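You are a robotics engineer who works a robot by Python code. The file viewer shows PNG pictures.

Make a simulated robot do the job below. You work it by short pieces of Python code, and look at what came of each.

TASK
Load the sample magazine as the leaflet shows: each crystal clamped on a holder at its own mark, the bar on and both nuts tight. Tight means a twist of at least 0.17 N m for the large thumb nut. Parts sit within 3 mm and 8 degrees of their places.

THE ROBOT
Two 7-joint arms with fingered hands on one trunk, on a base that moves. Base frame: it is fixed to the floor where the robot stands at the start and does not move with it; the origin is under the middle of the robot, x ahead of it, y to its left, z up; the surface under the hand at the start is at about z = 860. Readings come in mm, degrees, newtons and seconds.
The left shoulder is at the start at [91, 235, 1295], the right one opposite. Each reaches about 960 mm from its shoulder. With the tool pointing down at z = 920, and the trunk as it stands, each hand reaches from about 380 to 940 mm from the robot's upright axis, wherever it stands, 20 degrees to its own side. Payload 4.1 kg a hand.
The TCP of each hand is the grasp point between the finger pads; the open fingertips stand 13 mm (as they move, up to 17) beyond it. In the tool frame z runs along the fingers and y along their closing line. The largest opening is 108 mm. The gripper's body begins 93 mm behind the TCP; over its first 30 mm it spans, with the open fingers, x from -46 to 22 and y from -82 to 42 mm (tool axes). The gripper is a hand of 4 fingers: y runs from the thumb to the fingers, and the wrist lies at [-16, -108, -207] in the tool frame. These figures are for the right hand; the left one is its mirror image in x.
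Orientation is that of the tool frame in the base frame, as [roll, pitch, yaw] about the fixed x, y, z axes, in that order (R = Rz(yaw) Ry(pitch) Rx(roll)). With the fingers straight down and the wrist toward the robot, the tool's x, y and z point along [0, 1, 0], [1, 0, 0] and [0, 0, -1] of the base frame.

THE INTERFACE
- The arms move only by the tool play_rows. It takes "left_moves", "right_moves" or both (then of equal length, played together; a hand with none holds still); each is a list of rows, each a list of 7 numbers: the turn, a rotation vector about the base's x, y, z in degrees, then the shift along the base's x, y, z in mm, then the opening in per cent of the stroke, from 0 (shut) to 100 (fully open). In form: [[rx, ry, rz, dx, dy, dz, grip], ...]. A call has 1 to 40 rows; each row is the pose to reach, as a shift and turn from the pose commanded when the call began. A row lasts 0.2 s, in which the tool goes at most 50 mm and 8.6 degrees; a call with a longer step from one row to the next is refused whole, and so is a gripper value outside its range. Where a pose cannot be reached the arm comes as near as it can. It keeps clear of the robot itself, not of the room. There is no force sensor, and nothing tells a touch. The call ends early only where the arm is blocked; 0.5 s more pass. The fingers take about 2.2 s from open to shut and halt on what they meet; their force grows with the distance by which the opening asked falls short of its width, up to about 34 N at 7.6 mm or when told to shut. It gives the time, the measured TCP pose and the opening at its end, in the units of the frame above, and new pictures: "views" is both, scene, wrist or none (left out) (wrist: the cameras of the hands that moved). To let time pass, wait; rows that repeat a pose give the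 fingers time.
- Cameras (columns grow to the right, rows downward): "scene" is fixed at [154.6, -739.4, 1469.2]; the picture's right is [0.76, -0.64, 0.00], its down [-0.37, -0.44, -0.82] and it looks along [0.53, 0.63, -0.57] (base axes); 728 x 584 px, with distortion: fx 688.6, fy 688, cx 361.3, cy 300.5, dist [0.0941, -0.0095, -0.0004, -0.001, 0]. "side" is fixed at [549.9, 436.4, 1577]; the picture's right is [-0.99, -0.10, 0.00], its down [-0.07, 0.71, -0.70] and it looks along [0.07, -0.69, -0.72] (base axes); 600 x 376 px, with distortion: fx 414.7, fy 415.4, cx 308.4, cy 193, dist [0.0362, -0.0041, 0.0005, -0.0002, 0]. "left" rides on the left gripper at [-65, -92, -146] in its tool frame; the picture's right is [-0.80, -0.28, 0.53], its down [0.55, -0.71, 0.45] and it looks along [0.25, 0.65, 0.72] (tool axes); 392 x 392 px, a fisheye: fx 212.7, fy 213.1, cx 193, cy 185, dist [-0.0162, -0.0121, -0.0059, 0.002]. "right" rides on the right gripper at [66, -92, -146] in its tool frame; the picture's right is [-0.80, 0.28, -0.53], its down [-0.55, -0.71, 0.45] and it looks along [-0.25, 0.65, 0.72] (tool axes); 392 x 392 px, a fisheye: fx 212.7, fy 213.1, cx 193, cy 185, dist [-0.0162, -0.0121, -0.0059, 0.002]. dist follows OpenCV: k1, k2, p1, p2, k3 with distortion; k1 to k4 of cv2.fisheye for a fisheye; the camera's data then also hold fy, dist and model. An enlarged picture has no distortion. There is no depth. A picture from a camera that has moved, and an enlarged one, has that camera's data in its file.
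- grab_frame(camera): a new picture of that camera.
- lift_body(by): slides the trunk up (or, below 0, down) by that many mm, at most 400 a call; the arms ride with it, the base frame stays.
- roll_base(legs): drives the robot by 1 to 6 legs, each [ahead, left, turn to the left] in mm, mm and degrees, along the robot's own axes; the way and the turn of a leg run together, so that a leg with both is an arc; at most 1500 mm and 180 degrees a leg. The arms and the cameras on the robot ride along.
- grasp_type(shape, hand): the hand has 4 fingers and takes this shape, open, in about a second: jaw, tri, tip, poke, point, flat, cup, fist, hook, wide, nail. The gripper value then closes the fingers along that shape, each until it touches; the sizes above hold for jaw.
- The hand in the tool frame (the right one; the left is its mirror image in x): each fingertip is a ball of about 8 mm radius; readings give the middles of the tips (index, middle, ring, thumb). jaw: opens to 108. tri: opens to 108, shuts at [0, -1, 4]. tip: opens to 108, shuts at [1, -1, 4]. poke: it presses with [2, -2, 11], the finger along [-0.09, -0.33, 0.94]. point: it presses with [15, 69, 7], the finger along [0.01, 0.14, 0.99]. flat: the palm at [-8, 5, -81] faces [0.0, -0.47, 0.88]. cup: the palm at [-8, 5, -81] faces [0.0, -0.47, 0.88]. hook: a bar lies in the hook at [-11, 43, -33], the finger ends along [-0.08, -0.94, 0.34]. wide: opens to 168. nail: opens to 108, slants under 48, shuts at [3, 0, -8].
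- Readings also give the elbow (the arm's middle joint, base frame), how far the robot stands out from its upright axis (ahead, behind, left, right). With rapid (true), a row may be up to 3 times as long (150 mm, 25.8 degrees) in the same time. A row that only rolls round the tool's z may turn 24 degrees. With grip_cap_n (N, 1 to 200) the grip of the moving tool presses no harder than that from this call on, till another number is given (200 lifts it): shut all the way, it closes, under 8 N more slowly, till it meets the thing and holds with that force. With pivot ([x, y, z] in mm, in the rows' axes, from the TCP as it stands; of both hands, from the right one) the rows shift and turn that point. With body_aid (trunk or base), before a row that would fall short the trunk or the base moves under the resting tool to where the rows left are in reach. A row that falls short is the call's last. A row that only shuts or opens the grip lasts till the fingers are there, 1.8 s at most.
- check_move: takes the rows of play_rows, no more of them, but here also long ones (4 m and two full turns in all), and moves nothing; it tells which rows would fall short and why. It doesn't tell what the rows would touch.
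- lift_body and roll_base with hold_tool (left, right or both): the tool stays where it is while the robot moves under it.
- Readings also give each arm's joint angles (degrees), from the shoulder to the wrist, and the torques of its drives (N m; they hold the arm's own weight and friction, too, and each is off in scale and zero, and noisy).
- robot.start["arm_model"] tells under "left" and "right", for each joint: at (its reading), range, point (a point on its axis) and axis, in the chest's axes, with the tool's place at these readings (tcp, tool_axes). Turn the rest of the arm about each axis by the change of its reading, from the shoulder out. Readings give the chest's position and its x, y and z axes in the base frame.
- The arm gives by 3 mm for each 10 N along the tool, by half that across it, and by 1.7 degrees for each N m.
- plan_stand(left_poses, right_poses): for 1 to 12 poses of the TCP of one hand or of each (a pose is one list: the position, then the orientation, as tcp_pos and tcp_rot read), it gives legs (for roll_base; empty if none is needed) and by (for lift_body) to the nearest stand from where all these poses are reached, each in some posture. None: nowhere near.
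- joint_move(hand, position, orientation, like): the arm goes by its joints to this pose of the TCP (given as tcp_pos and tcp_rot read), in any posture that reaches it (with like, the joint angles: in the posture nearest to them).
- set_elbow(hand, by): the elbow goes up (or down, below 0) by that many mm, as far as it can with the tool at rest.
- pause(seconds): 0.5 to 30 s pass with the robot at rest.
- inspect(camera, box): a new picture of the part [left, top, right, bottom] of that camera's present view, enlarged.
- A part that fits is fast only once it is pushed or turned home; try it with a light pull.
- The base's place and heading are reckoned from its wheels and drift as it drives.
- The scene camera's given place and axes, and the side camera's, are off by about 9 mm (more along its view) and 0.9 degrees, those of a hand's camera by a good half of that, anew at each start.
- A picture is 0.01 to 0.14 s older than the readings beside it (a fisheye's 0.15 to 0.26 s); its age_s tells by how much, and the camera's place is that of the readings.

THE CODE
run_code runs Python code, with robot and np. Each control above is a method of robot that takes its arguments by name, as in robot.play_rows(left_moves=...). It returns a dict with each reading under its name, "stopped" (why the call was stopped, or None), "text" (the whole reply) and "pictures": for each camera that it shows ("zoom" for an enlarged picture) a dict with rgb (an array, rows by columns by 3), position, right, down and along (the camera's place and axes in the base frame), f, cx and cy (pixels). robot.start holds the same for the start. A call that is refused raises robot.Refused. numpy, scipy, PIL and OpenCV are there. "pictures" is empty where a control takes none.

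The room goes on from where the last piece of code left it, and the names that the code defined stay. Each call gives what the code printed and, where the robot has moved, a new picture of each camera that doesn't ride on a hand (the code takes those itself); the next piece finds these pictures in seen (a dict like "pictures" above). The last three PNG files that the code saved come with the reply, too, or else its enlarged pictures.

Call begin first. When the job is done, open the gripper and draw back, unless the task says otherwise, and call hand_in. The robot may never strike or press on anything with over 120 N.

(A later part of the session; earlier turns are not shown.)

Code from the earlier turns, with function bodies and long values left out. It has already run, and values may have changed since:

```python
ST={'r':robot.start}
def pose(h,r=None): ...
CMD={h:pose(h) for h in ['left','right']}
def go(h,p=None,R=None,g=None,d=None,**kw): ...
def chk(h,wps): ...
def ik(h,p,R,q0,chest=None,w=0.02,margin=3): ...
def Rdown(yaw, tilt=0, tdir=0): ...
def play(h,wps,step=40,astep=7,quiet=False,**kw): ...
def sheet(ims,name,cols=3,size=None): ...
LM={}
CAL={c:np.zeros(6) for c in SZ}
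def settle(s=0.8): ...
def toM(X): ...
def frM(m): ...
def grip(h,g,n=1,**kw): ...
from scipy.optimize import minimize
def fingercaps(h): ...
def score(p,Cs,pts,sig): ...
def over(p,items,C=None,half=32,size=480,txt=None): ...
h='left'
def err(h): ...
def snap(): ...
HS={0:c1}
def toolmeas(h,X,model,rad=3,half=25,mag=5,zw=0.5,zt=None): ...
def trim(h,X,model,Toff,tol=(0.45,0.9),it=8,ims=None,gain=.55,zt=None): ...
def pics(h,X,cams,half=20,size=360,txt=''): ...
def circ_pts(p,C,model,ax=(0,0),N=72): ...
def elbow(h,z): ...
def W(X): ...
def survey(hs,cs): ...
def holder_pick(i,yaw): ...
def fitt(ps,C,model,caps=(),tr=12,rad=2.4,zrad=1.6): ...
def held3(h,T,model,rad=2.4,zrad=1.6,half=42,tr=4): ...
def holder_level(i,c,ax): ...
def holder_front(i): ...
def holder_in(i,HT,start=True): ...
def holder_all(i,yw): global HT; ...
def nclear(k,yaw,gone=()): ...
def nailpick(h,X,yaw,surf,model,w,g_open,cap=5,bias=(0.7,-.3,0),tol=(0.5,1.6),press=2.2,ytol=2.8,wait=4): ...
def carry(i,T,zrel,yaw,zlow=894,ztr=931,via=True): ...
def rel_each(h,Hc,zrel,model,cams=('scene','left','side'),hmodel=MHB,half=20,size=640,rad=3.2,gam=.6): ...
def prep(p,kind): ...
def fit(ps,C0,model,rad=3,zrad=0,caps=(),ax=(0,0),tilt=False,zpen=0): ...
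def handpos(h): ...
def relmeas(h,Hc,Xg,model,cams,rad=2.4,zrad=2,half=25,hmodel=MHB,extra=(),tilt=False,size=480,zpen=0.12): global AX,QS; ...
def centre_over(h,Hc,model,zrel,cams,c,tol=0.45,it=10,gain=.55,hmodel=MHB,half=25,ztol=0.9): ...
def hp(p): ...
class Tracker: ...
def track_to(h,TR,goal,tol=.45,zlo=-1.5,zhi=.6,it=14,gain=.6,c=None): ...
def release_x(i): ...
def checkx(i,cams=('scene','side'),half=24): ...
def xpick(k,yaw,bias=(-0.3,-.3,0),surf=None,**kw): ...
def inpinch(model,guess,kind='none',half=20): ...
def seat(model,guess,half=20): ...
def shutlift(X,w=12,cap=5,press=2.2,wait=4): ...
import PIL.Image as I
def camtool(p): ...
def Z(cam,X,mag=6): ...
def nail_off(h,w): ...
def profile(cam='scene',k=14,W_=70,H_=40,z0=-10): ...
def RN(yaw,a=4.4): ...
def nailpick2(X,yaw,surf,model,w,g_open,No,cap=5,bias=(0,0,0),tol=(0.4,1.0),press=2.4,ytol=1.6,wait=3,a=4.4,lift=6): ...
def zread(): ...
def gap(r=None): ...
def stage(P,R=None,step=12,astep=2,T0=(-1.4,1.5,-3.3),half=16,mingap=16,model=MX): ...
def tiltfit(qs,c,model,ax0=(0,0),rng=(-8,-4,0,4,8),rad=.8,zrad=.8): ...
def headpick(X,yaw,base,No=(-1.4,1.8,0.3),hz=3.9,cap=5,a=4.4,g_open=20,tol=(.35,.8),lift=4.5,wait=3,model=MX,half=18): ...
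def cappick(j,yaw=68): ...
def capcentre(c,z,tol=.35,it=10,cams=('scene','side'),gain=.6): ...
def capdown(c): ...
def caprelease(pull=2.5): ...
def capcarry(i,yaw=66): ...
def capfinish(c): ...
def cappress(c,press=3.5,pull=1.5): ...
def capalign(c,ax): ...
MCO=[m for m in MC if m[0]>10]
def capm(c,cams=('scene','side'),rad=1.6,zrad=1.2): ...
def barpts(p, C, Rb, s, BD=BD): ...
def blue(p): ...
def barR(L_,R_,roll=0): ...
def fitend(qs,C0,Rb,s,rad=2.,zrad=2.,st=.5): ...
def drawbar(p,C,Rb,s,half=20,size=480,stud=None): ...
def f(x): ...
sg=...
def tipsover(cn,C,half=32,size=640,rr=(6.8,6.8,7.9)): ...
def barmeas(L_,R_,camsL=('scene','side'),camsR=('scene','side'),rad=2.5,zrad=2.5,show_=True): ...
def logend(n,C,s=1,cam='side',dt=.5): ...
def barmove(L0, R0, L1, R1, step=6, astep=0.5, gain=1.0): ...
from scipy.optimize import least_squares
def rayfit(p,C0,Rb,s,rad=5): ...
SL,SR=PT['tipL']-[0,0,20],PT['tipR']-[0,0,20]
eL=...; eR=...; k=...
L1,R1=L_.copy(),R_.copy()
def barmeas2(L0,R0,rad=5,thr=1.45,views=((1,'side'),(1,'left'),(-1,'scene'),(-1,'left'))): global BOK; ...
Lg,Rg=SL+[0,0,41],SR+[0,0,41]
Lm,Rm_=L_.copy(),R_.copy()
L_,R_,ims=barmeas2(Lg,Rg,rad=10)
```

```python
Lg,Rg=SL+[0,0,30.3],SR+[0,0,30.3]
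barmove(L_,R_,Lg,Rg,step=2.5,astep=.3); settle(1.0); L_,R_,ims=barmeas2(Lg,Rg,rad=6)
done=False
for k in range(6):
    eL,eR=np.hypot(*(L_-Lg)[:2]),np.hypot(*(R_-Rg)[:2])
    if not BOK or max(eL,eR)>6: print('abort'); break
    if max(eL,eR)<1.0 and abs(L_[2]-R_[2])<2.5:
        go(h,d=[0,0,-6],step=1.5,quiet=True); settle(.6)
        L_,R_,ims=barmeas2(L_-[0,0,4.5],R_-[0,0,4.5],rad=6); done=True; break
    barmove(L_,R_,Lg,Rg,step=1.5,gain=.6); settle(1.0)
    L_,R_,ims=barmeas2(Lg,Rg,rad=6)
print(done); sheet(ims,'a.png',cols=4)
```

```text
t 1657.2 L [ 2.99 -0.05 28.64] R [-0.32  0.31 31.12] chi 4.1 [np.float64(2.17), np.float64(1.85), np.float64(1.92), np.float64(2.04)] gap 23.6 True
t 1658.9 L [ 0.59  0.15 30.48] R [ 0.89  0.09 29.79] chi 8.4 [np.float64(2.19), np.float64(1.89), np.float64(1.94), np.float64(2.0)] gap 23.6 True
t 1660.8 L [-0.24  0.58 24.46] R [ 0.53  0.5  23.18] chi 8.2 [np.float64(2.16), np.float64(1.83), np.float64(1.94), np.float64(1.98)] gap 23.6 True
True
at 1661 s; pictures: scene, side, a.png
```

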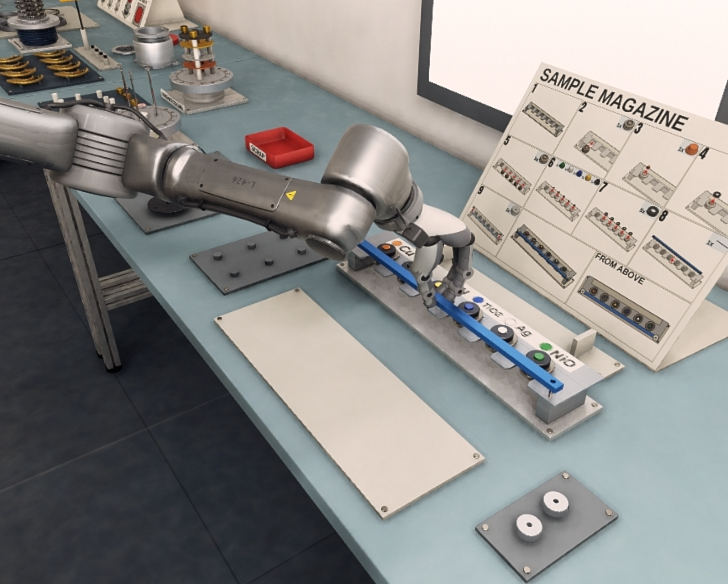

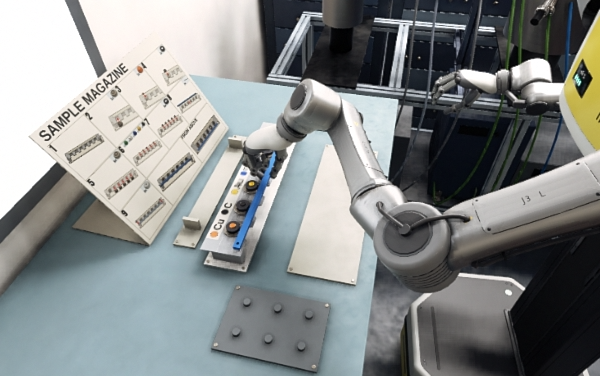

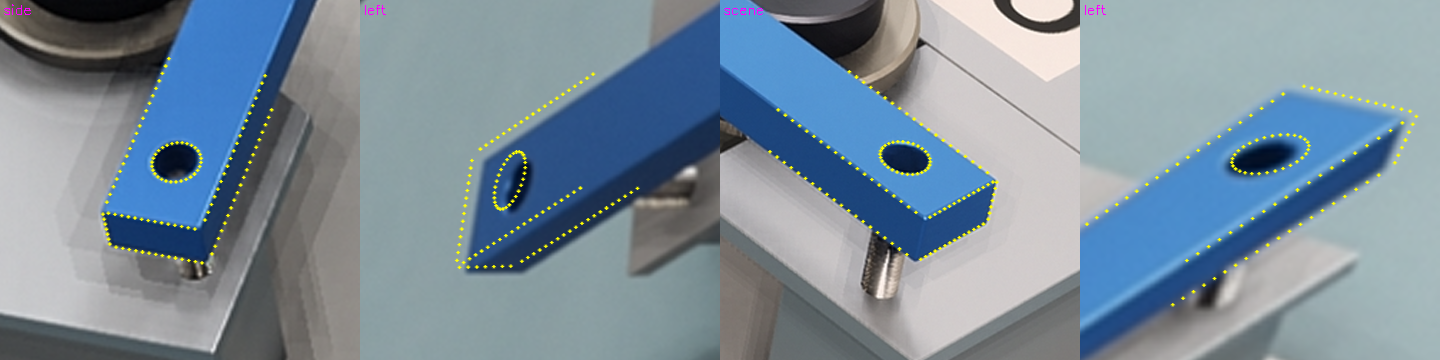

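```python
go(h,d=[0,0,-8],step=1.6,quiet=True); settle(.6)
L_,R_,ims=barmeas2(L_-[0,0,7.5],R_-[0,0,7.5],rad=5); sheet(ims,'a.png',cols=4); print(err(h),toM(pose(h)[0]))
sheet(pics(h,frM([-32,0,12]),['scene','side',h],half=34,size=480),'b.png')
```

```text
t 1662.9 L [-0.39 -0.31 21.3 ] R [ 0.8  -0.32 10.34] chi 8.1 [np.float64(2.13), np.float64(1.84), np.float64(1.61), np.float64(1.57)] gap 23.6 True
[-1.33 -2.61 -0.18] [-45.24  -1.14  15.5 ]
at 1663 s; pictures: scene, side, a.png, b.png
```

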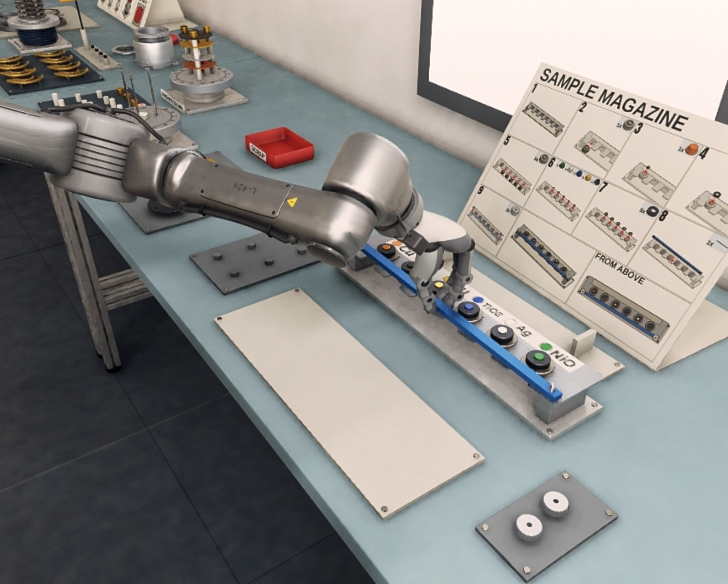

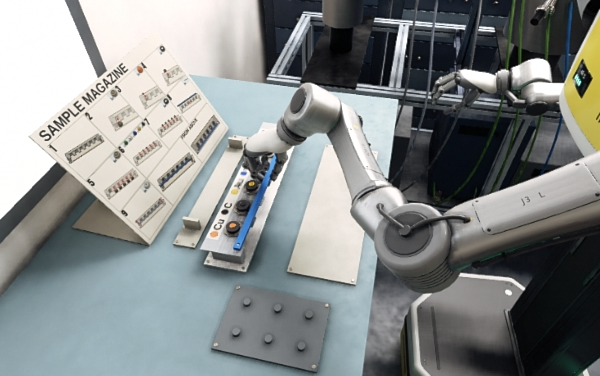

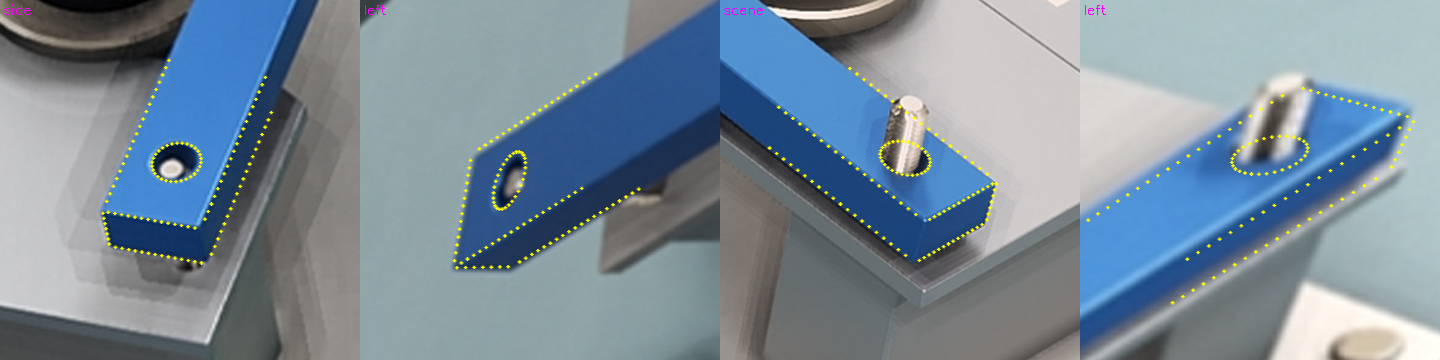

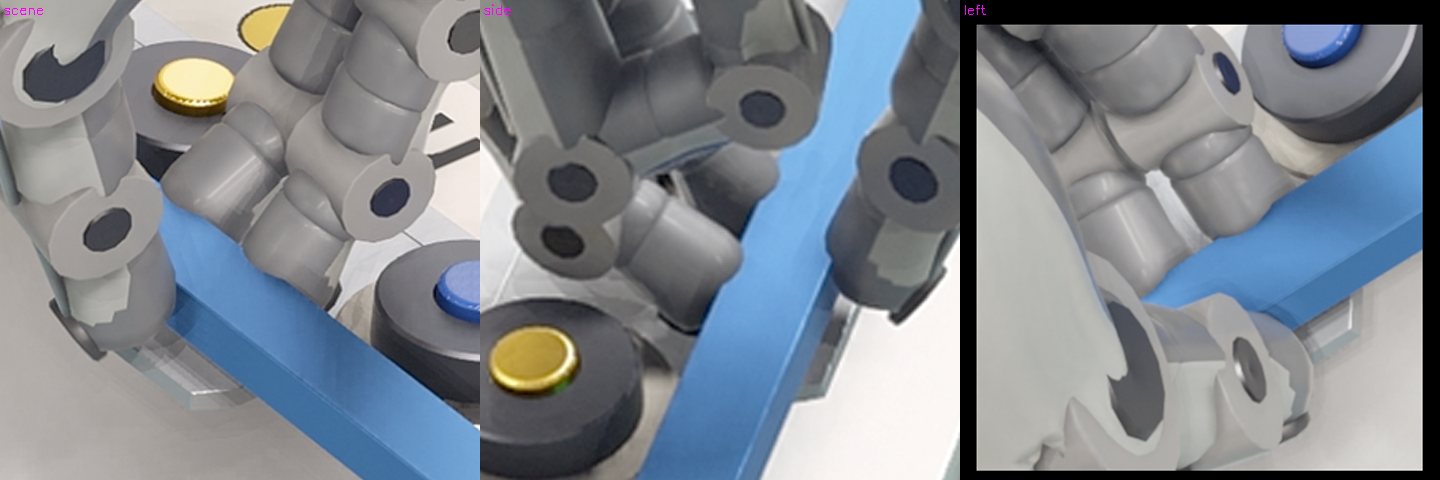

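```python
L1,R1=L_.copy(),R_.copy(); L1[2]=905.25+14.5; R1[2]=905.25+13.5
barmove(L_,R_,L1,R1,step=1,astep=.3); settle(.6)
L_,R_,ims=barmeas2(L1,R1,rad=7)
r=grip(h,15); settle(1.0); print(ST['r'][h+'_opening'])
L_,R_,ims=barmeas2(SL+[0,0,8],SR+[0,0,8],rad=8); sheet(ims,'a.png',cols=4)
sheet(pics(h,frM([-32,0,12]),['scene','side',h],half=34,size=480),'b.png')
```

```text
t 1665.0 L [-0.5   0.88 15.88] R [ 0.28  0.78 12.58] chi 4.6 [np.float64(1.98), np.float64(1.57), np.float64(1.69), np.float64(1.62)] gap 23.6 True
17.4
t 1667.1 L [-0.5   0.66  8.4 ] R [0.21 0.56 7.32] chi 4.5 [np.float64(1.89), np.float64(1.58), np.float64(1.78), np.float64(1.58)] gap 31.6 True
at 1667 s; pictures: scene, side, a.png, b.png
```

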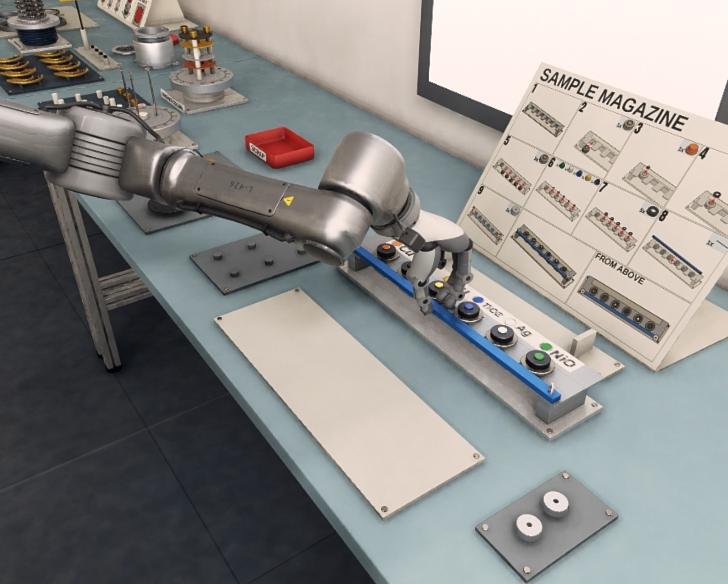

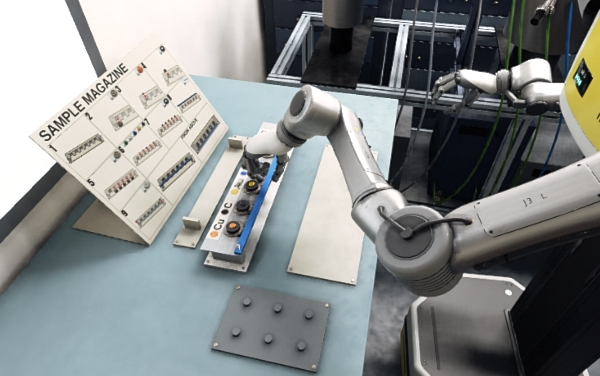

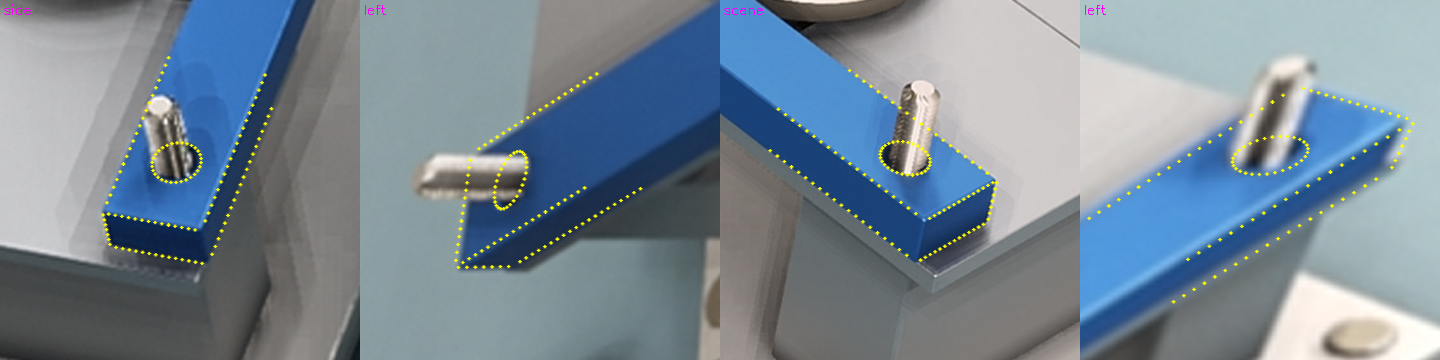

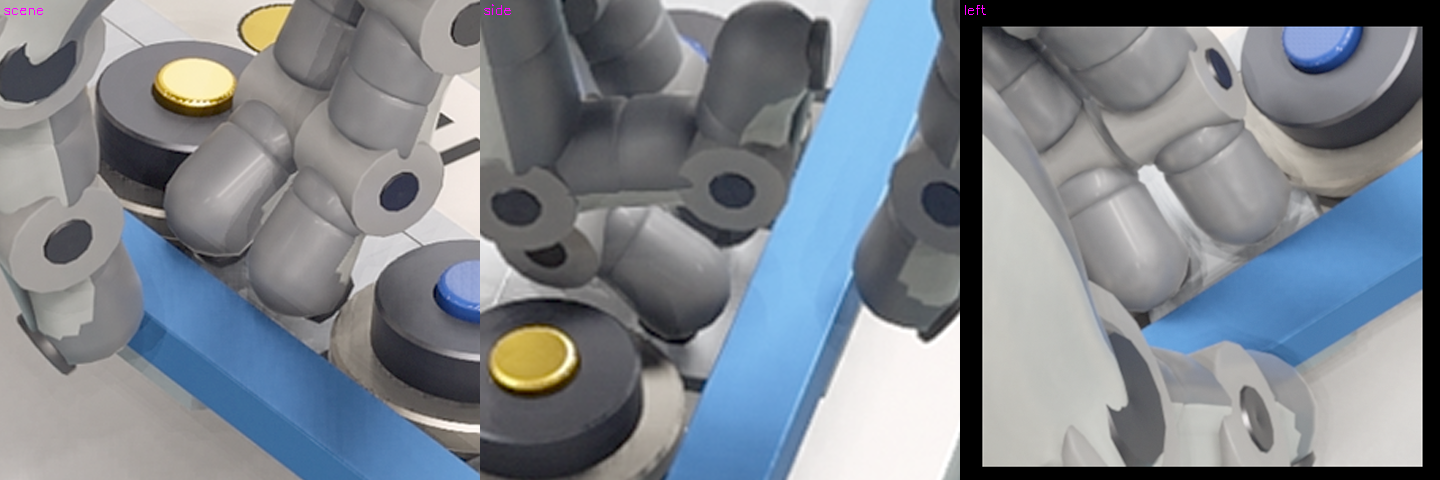

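```python
go(h,d=[0,0,14],step=4,quiet=True); go(h,d=[0,0,50],step=15,quiet=True)
play(h,[(np.array([620,-200,1020.]),Rdown(75),15),(np.array([600,100,1040.]),Rdown(75),15)],quiet=True); elbow(h,1200); settle(.5)
L_,R_,ims=barmeas(SL+[0,0,7.5],SR+[0,0,7.5],rad=1.5,zrad=1.5); sheet(ims,'a.png',cols=4)
def holders():
    ims=[]
    for k in range(6):
        ps=[Z(cn,HS[k]) for cn in('scene','side')]; c,sc,ax=fit(ps,HS[k]+[0,0,3.2],MCO,rad=2.4,zrad=1.2,tilt=True); print(k,'cap mag',toM(c),np.degrees(ax),round(sc,2))
        ims.append(over(ps[0],[],C=HS[k],half=28,size=240,txt=str(k)))
    return ims
sheet(holders(),'b.png',cols=6)
```

```text
elbow [239.1, 370.5, 1201.6] [28.9, 72.7, -33.5, 130.2, 50.4, -67.6, 46.5] None
  end 1 [-43.85 201.76   8.19] 1.81
  end -1 [ -43.99 -201.11    7.9 ] 1.72
0 cap mag [-14.72 154.44  13.37] [-0.23 -0.05] 1.76
1 cap mag [-14.82  93.27  13.13] [-0.86 -0.78] 1.74
2 cap mag [-14.74  31.06  13.06] [-0.84 -0.88] 1.74
3 cap mag [-14.81 -30.68  13.13] [-0.53  0.07] 1.75
4 cap mag [-14.64 -92.95  13.09] [-0.35  0.  ] 1.77
5 cap mag [ -14.7  -154.26   12.92] [-0.52  0.2 ] 1.81
at 1674 s; pictures: scene, side, a.png, b.png
```

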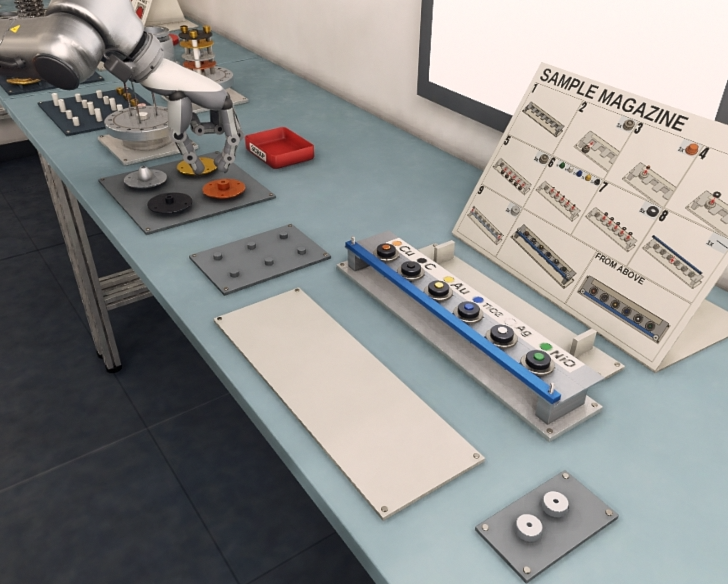

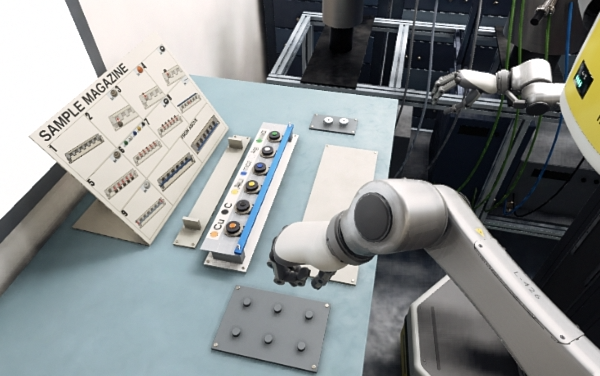

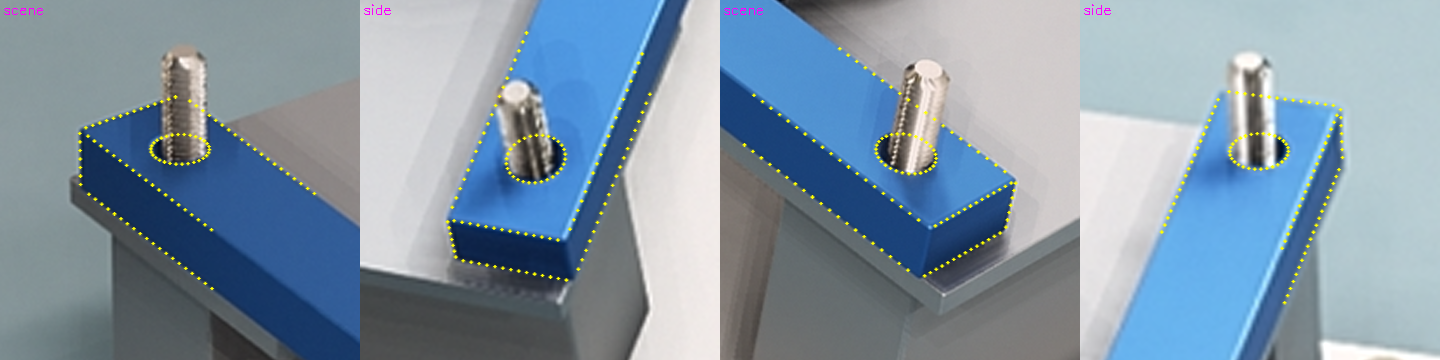

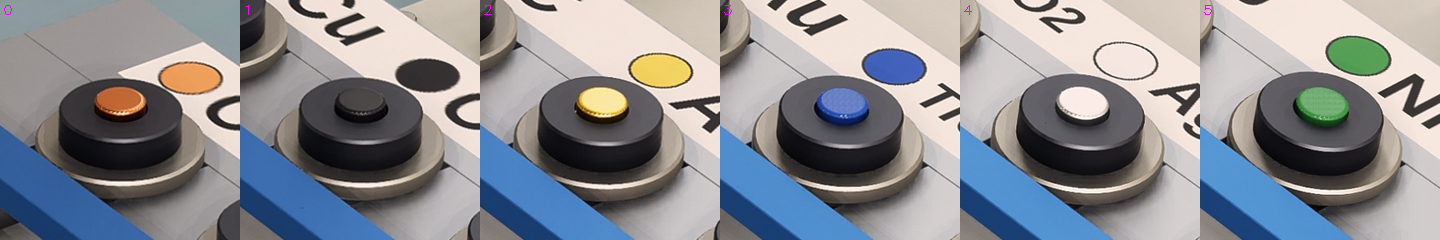

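```python
print(CAL)
def yawrange(hh,X,q0,y0,chest=None):
    out=[]
    for sgn in(-1,1):
        q=np.array(q0,float); q,e=ik(hh,X,Rdown(y0),q,chest); q,e=ik(hh,X,Rdown(y0),q,chest,w=.002); y=y0
        if e>2: return None,e
        while abs(y-y0)<200:
            q1,e=ik(hh,X,Rdown(y+sgn*10),q,chest,w=.01,margin=5)
            if e>2: break
            y+=sgn*10; q=q1
        out.append((y,np.round(q)))
    return out
for nm,X in(('L',SL),('R',SR),('nutA',LM['nutA']-[0,0,21]),('nutB',LM['nutB']-[0,0,21])):
    print(nm,'left',yawrange('left',X+[0,0,21],[57,22,-64,91,27,-79,70],60))
    print(nm,'right',yawrange('right',X+[0,0,21],[-57,22,64,91,-27,-79,-70],110))
print(robot.start['arm_model']['right']['at'],robot.start['arm_model']['right']['range'])
Rl=Rdown(50)
play(h,[(np.array([600,-250,1020.]),Rdown(60),40),(np.array([600,-480,940.]),Rl,40)],quiet=True); settle(.6)
sheet([over(Z(h,X-[0,0,6],4),[],C=X-[0,0,6],half=26,size=640) for X in(LM['nutA'],LM['nutB'])],'a.png',cols=2)
```

```text
{'scene': array([ 1.15, 10.52, 16.23, -0.42,  0.45,  0.4 ]), 'side': array([-1.58,  0.21, -1.94, -0.29, -0.75, -0.23]), 'left': array([-2.  ,  3.59, -3.73,  0.03, -0.14, -0.13]), 'right': array([ 1.8 , -0.53,  1.27, -0.45, -0.23, -0.09])}
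L left [(-30, array([  73.,   19.,  -45.,   21.,   95.,  -97., -107.])), (210, array([  76.,   14.,  -79.,   39.,   73., -110.,  159.]))]
L right [(60, array([ 80., -18., -79.,  24.,  42., -76.,  97.])), (170, array([ 75., -12., -20.,  23.,  54., -64., -51.]))]
R left [(0, array([ 77.,  -5., -57.,  35.,  88., -59., -47.])), (120, array([ 82., -18., -88.,  34.,  50., -81., 107.]))]
R right [(-70, array([  81.,   -1.,  120.,    9., -113., -110.,  166.])), (290, array([  78.,   23.,  -85.,   43.,  102., -110., -165.]))]
nutA left [(-30, array([ 76., -17., -63.,  33.,  96., -66., -68.])), (100, array([ 74., -18., -90.,  59.,  37., -85., 111.]))]
nutA right [(-10, array([  26.,  -18.,   16.,   89.,  -61., -107.,   80.])), (310, array([  60.,   49.,  -76.,   98.,   87., -110., -157.]))]
nutB left [(-10, array([ 74., -13., -65.,  39.,  89., -55., -47.])), (90, array([ 68., -18., -81.,  52.,  26., -77.,  92.]))]
nutB right [(-30, array([  41.,  -18.,   32.,   71.,  -66., -110.,   99.])), (310, array([  63.,   45.,  -77.,   87.,   86., -110., -164.]))]
[-2.89, 146.56, -34.42, 127.09, 20.19, 3.31, 112.67] [[-66.0, 170.0], [-23.0, 147.0], [-147.0, 147.0], [2.0, 144.0], [-164.0, 164.0], [-115.0, 115.0], [-172.0, 172.0]]
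at 1679 s; pictures: scene, side, a.png
```

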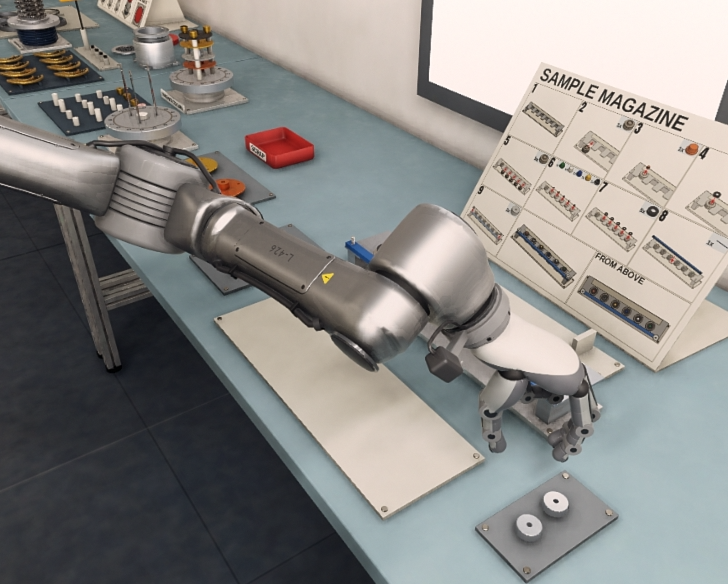

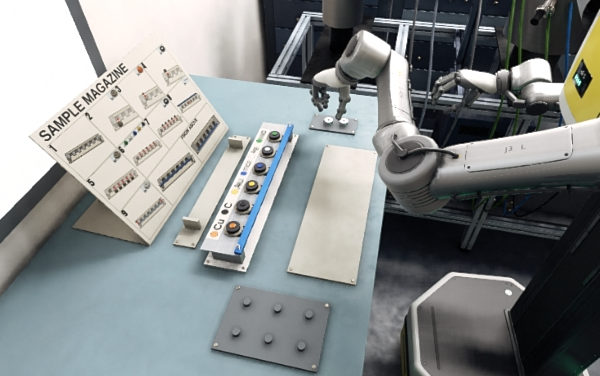

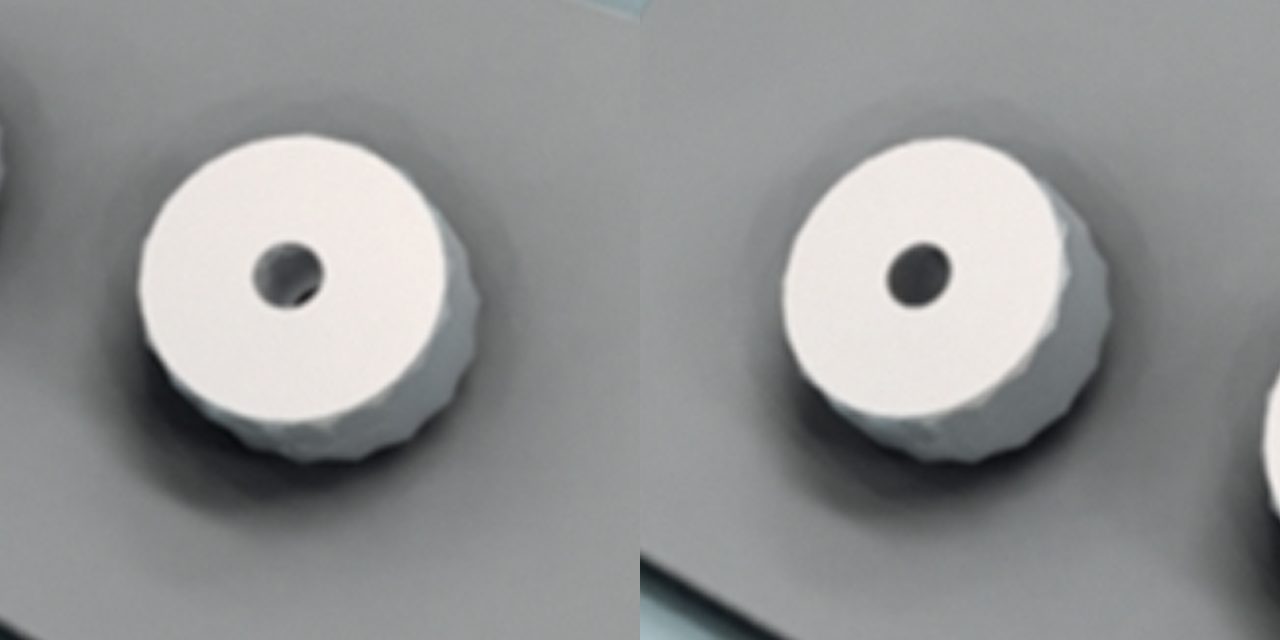

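```python
go(h,[590,-330,1000],Rdown(50),quiet=True); go(h,[600,0,1040],Rdown(60),quiet=True); settle(.5)
NA,NB=LM['nutA'].copy(),LM['nutB'].copy()
PSN=[[Z(cn,X) for cn in('scene','side')] for X in(NA,NB)]
def mn(x): return [(x[0],0,'f',1),(x[1],0,'a',1),(x[2],-.3,'n',.6),(x[2],-x[3],'n',1)]
def f(x): return -sum(score(p,X+x[4+3*k:7+3*k],circ_pts(p,X,mn(x)),sg)[0] for k,X in enumerate((NA,NB)) for p in PSN[k])
x=np.r_[12.3,2.9,12.6,10,np.zeros(6)]
for sg in(3,1.6): x=minimize(f,x,method='Powell',options=dict(xtol=.01,ftol=1e-4,direc=np.eye(10)*.3)).x; print(x)
MN=mn(x); NA=NA+x[4:7]; NB=NB+x[7:10]; print(NA,NB)
sheet([over(p,[(X,MN)],C=X-[0,0,5],half=22,size=360) for k,X in enumerate((NA,NB)) for p in PSN[k]],'a.png',cols=4)
pt=[Z(cn,NA+[21,0,-13],4) for cn in('scene','side')]; I.fromarray(pt[0]['rgb']).save('b.png'); I.fromarray(pt[1]['rgb']).save('c.png')
```

```text
[11.93  2.7  12.37 11.02 -0.22 -0.19  0.21 -0.24 -0.09  0.17]
[11.93  2.74 11.98  9.73 -0.03 -0.02  0.08  0.02  0.02 -0.04]
[ 563.81 -517.27  881.21] [ 606.68 -517.23  881.2 ]
at 1683 s; pictures: scene, side, a.png, b.png, c.png
```

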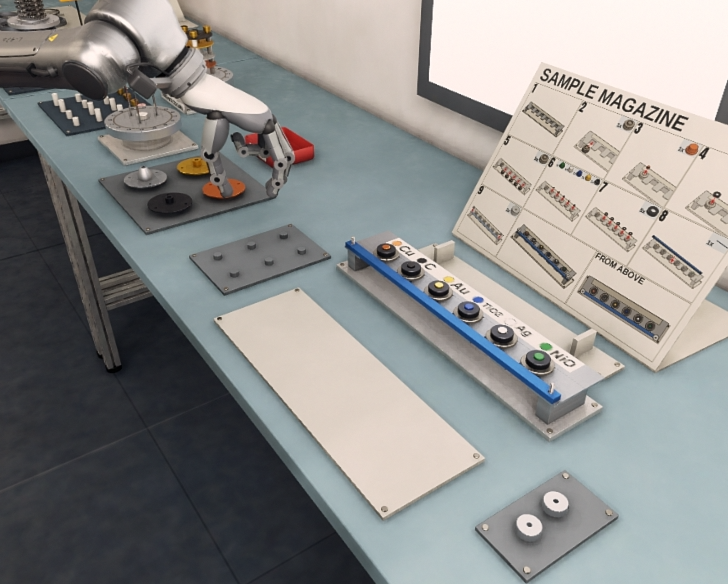

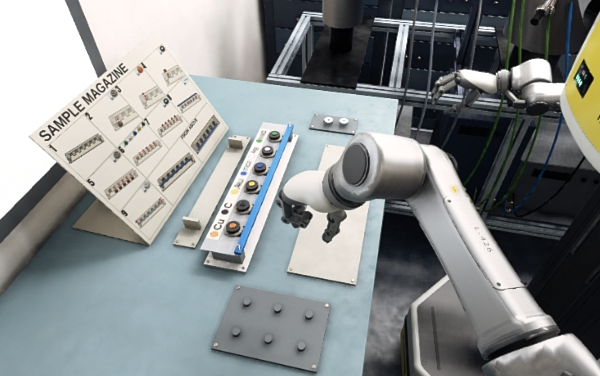

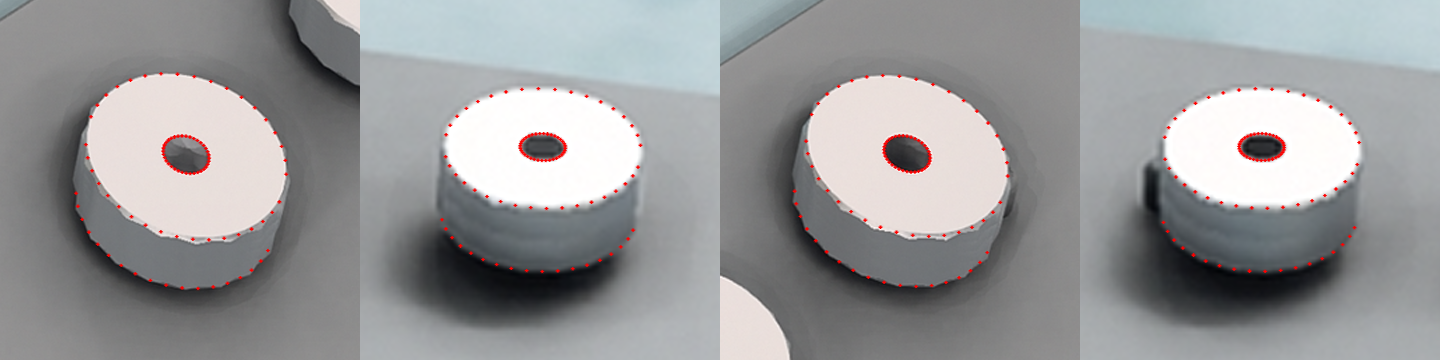

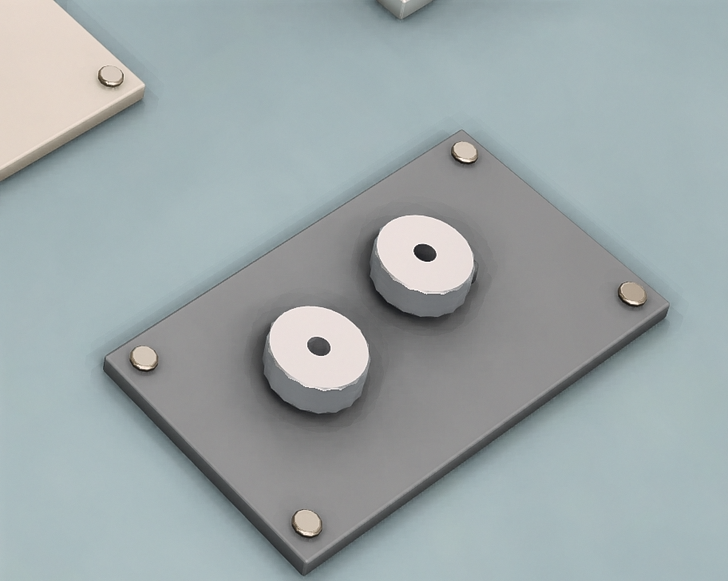

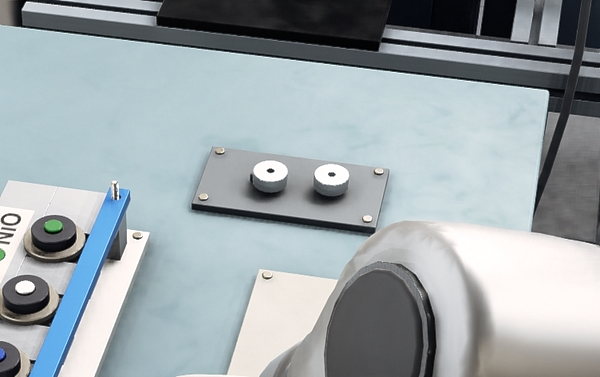

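```python
TN=np.array([1.0,3.0,-1.2])
def nutapproach(X,yaw,g=32):
    R=Rdown(yaw); Pg=X-R.apply(TN)
    play(h,[(np.array([590,-330,1000.]),Rdown(45),g),(Pg+[0,0,70],R,g)],step=30,quiet=True); elbow(h,1170)
    go(h,Pg+[0,0,18],step=12,quiet=True); trim(h,X,MN,TN,tol=(.8,1.2),it=4,gain=.8)
    go(h,np.r_[CMD[h][0][:2],Pg[2]+.5],step=3,quiet=True); zs=[]
    for k in range(8):
        settle(.5); z=zread(); zs.append(z-CMD[h][0][2]); z=CMD[h][0][2]+np.mean(zs[-3:])
        T,c,sc,im=toolmeas(h,X,MN,zt=z); e=T-TN; print('  off',e,round(sc,2))
        if abs(e[0])<.7 and abs(e[1])<1 and abs(e[2])<.7 and k>0: break
        go(h,d=R.apply(e)*.6,step=1.5,quiet=True)
    return im
print(chk(h,[(np.array([590,-330,1000.]),Rdown(45),32),(NA+[0,0,70],Rdown(10),32),(NA,Rdown(10),32)]))
im=nutapproach(NA,10)
sheet([im,tipsover('scene',NA-[0,0,5],half=36,size=480)],'a.png',cols=2)
```

```text
every row is in reach
left fingertips at the last pose, as now bent (base frame): [[559.0, -549.0, 877.0], [577.0, -546.0, 877.0], [588.0, -506.0, 941.0], [559.0, -489.0, 878.0]]
  trim 0 off in tool [1.81 0.13] score 1.72 read err [-1.11 -3.21 -0.31]
  trim 1 off in tool [-0.66 -0.99] score 1.77 read err [-1.55 -3.46  0.29]
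  off [-0.68  0.19  0.66] 1.82
  off [-0.18 -0.91  0.24] 1.78
at 1695 s; pictures: scene, side, a.png
```

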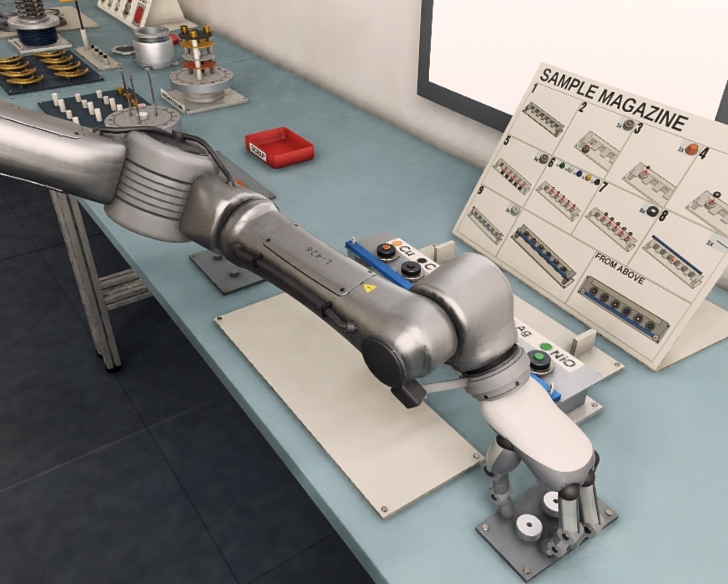

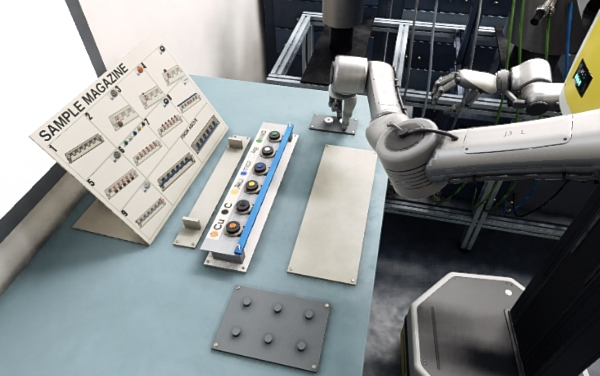

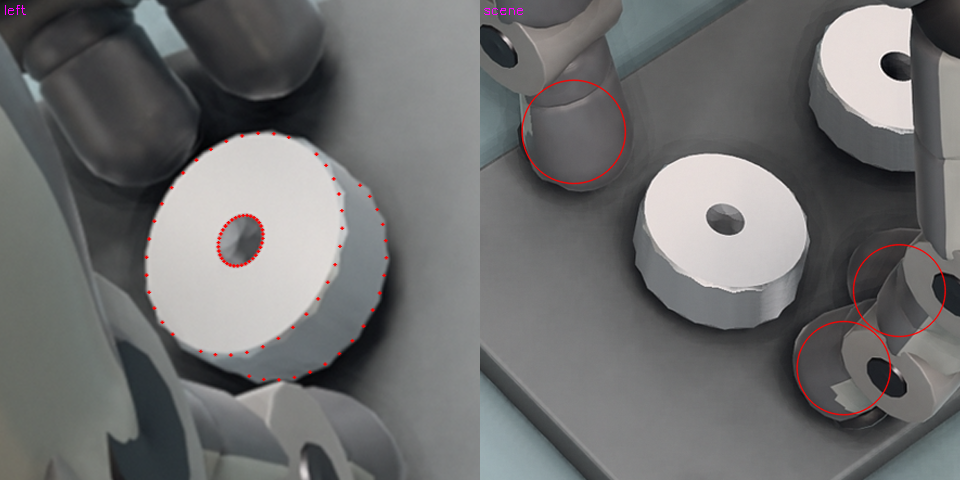

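```python
r=grip(h,0,grip_cap_n=12); r=settle(.6); print(r[h+'_opening'],r[h+'_fingertips'])
ims=pics(h,NA-[0,0,4],['scene'],half=28,size=480,txt='shut')
go(h,d=[0,0,4],step=1.5,quiet=True); r=settle(.5); print(r[h+'_opening'],err(h))
go(h,d=[0,0,10],step=2,quiet=True); r=settle(1.5); print(r[h+'_opening'],r[h+'_fingertips'],err(h))
ps=[Z('scene',NA+[0,0,14]),Z(h,NA+[0,0,14],4.5)]; c,sc,ax=fit(ps,NA+[0,0,14],MN,rad=3,zrad=3,caps=fingercaps(h),tilt=True)
P,Q=pose(h); print(c,sc,np.degrees(ax),'in tool',Q.inv().apply(c-P))
T,im=seat(MN,TN,half=24)
sheet(ims+[over(ps[0],[(c,MN,ax)],C=c-[0,0,10],half=30),im],'a.png',cols=3)
```

```text
19.1 [[-9.0, 14.1, 4.1], [9.4, 15.0, 3.7], [27.2, -6.7, -67.2], [0.2, -18.7, 2.4]]
18.3 [-0.67 -2.97 -2.21]
18.2 [[-10.5, 15.8, 4.0], [9.6, 14.9, 4.9], [27.4, -5.1, -71.0], [0.2, -18.7, 2.4]] [-0.97 -3.17 -0.11]
[ 561.46 -517.72  897.32] 1.3429598453964657 [0.97 0.23] in tool [-0.92 -0.14 -3.32]
 sits in tool at [ 0.65  1.77 -1.2 ] score 1.63
at 1701 s; pictures: scene, side, a.png
```

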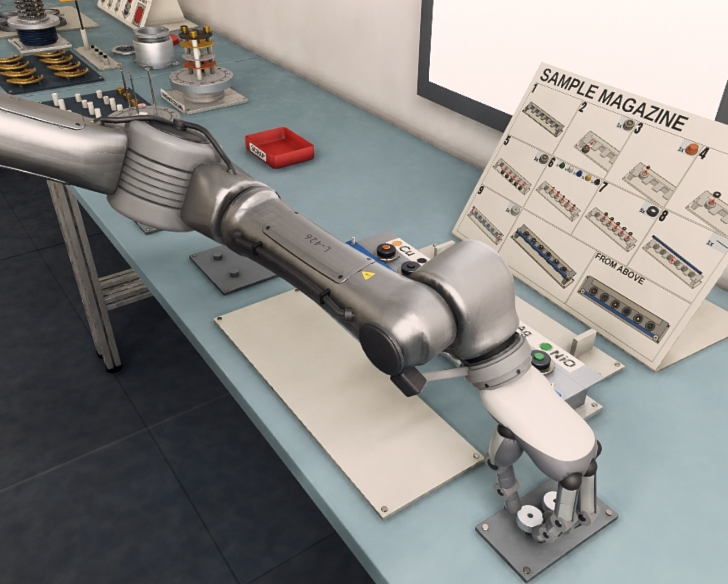

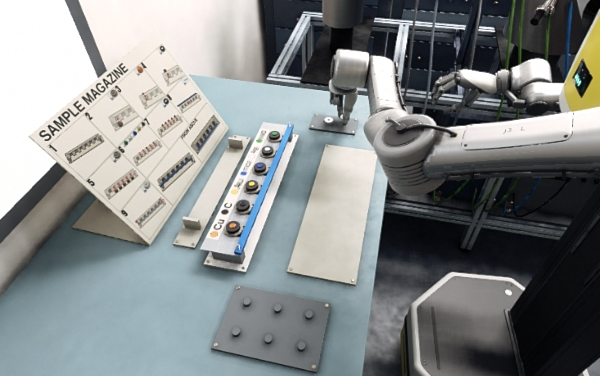

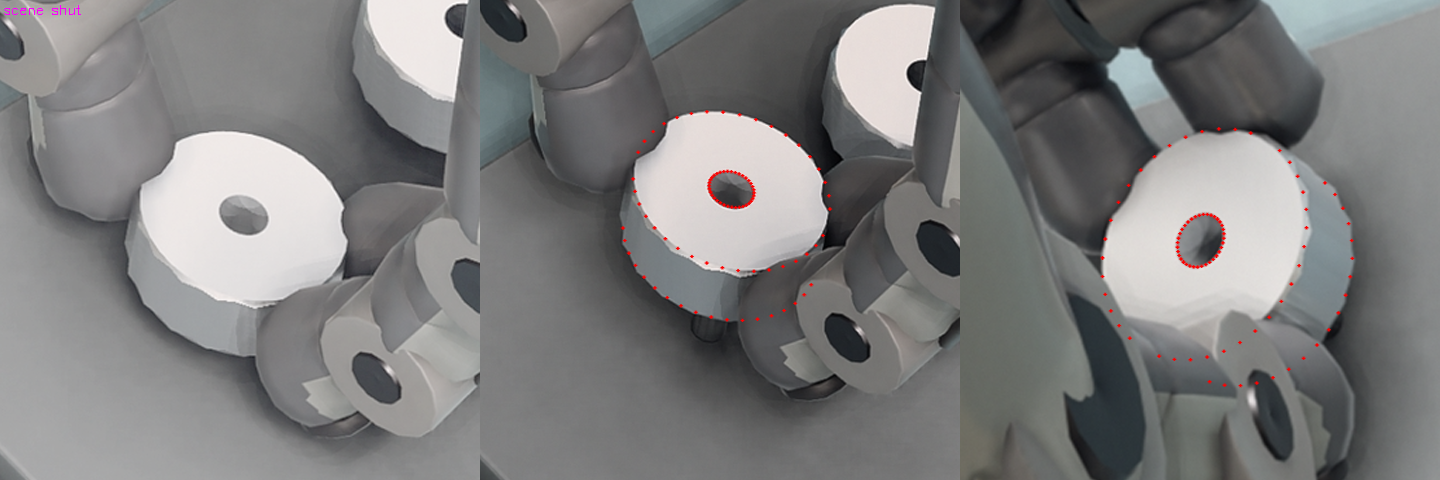

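```python
TN=np.array([0.3,1.4,-1.8]); R=Rdown(62); Sx=SR.copy()
P0=CMD[h][0]
play(h,[(np.r_[P0[:2],915],CMD[h][1],0,6),(np.array([620,-450,935.]),Rdown(40),0,10),(Sx+[-25,0,47]-R.apply(TN),R,0,10),(Sx+[0,0,45]-R.apply(TN),R,0,6),(Sx+[0,0,38.5]-R.apply(TN),R,0,3)],astep=4,quiet=True); settle(.6)
def nutmeas(c,cams=('scene','side'),rad=2.8,zrad=2,half=24,size=560,held=True):
    ps=[Z(cn,c,6 if cn!=h else 4.5) for cn in cams]; caps=fingercaps(h)
    c,sc,ax=fit(ps,c,MN,rad=rad,zrad=zrad,caps=caps,tilt=True,zpen=.01)
    P,Q=pose(h); print('  nut rel',c-Sx,'tilt',np.degrees(ax),round(sc,2),'tool',Q.inv().apply(c-P),'err',err(h),'open',ST['r'][h+'_opening'])
    global AX; AX=ax
    return c,[over(p,[(c,MN,ax),(Sx+[0,0,20],[(1.5,0,'a',1)])],C=c-[0,0,9],half=half,size=size,txt=p['cam']) for p in ps]
c,ims=nutmeas(Sx+[0,0,38.5]); ims+=pics(h,c-[0,0,10],[h],half=24,size=560); sheet(ims,'a.png',cols=3,size=480)
```

```text
nut rel [-1.41 -1.32 37.63] tilt [0.05 0.24] 2.15 tool [ 0.46  0.55 -0.98] err [-0.73 -1.87 -0.05] open 18.0
at 1708 s; pictures: scene, side, a.png
```

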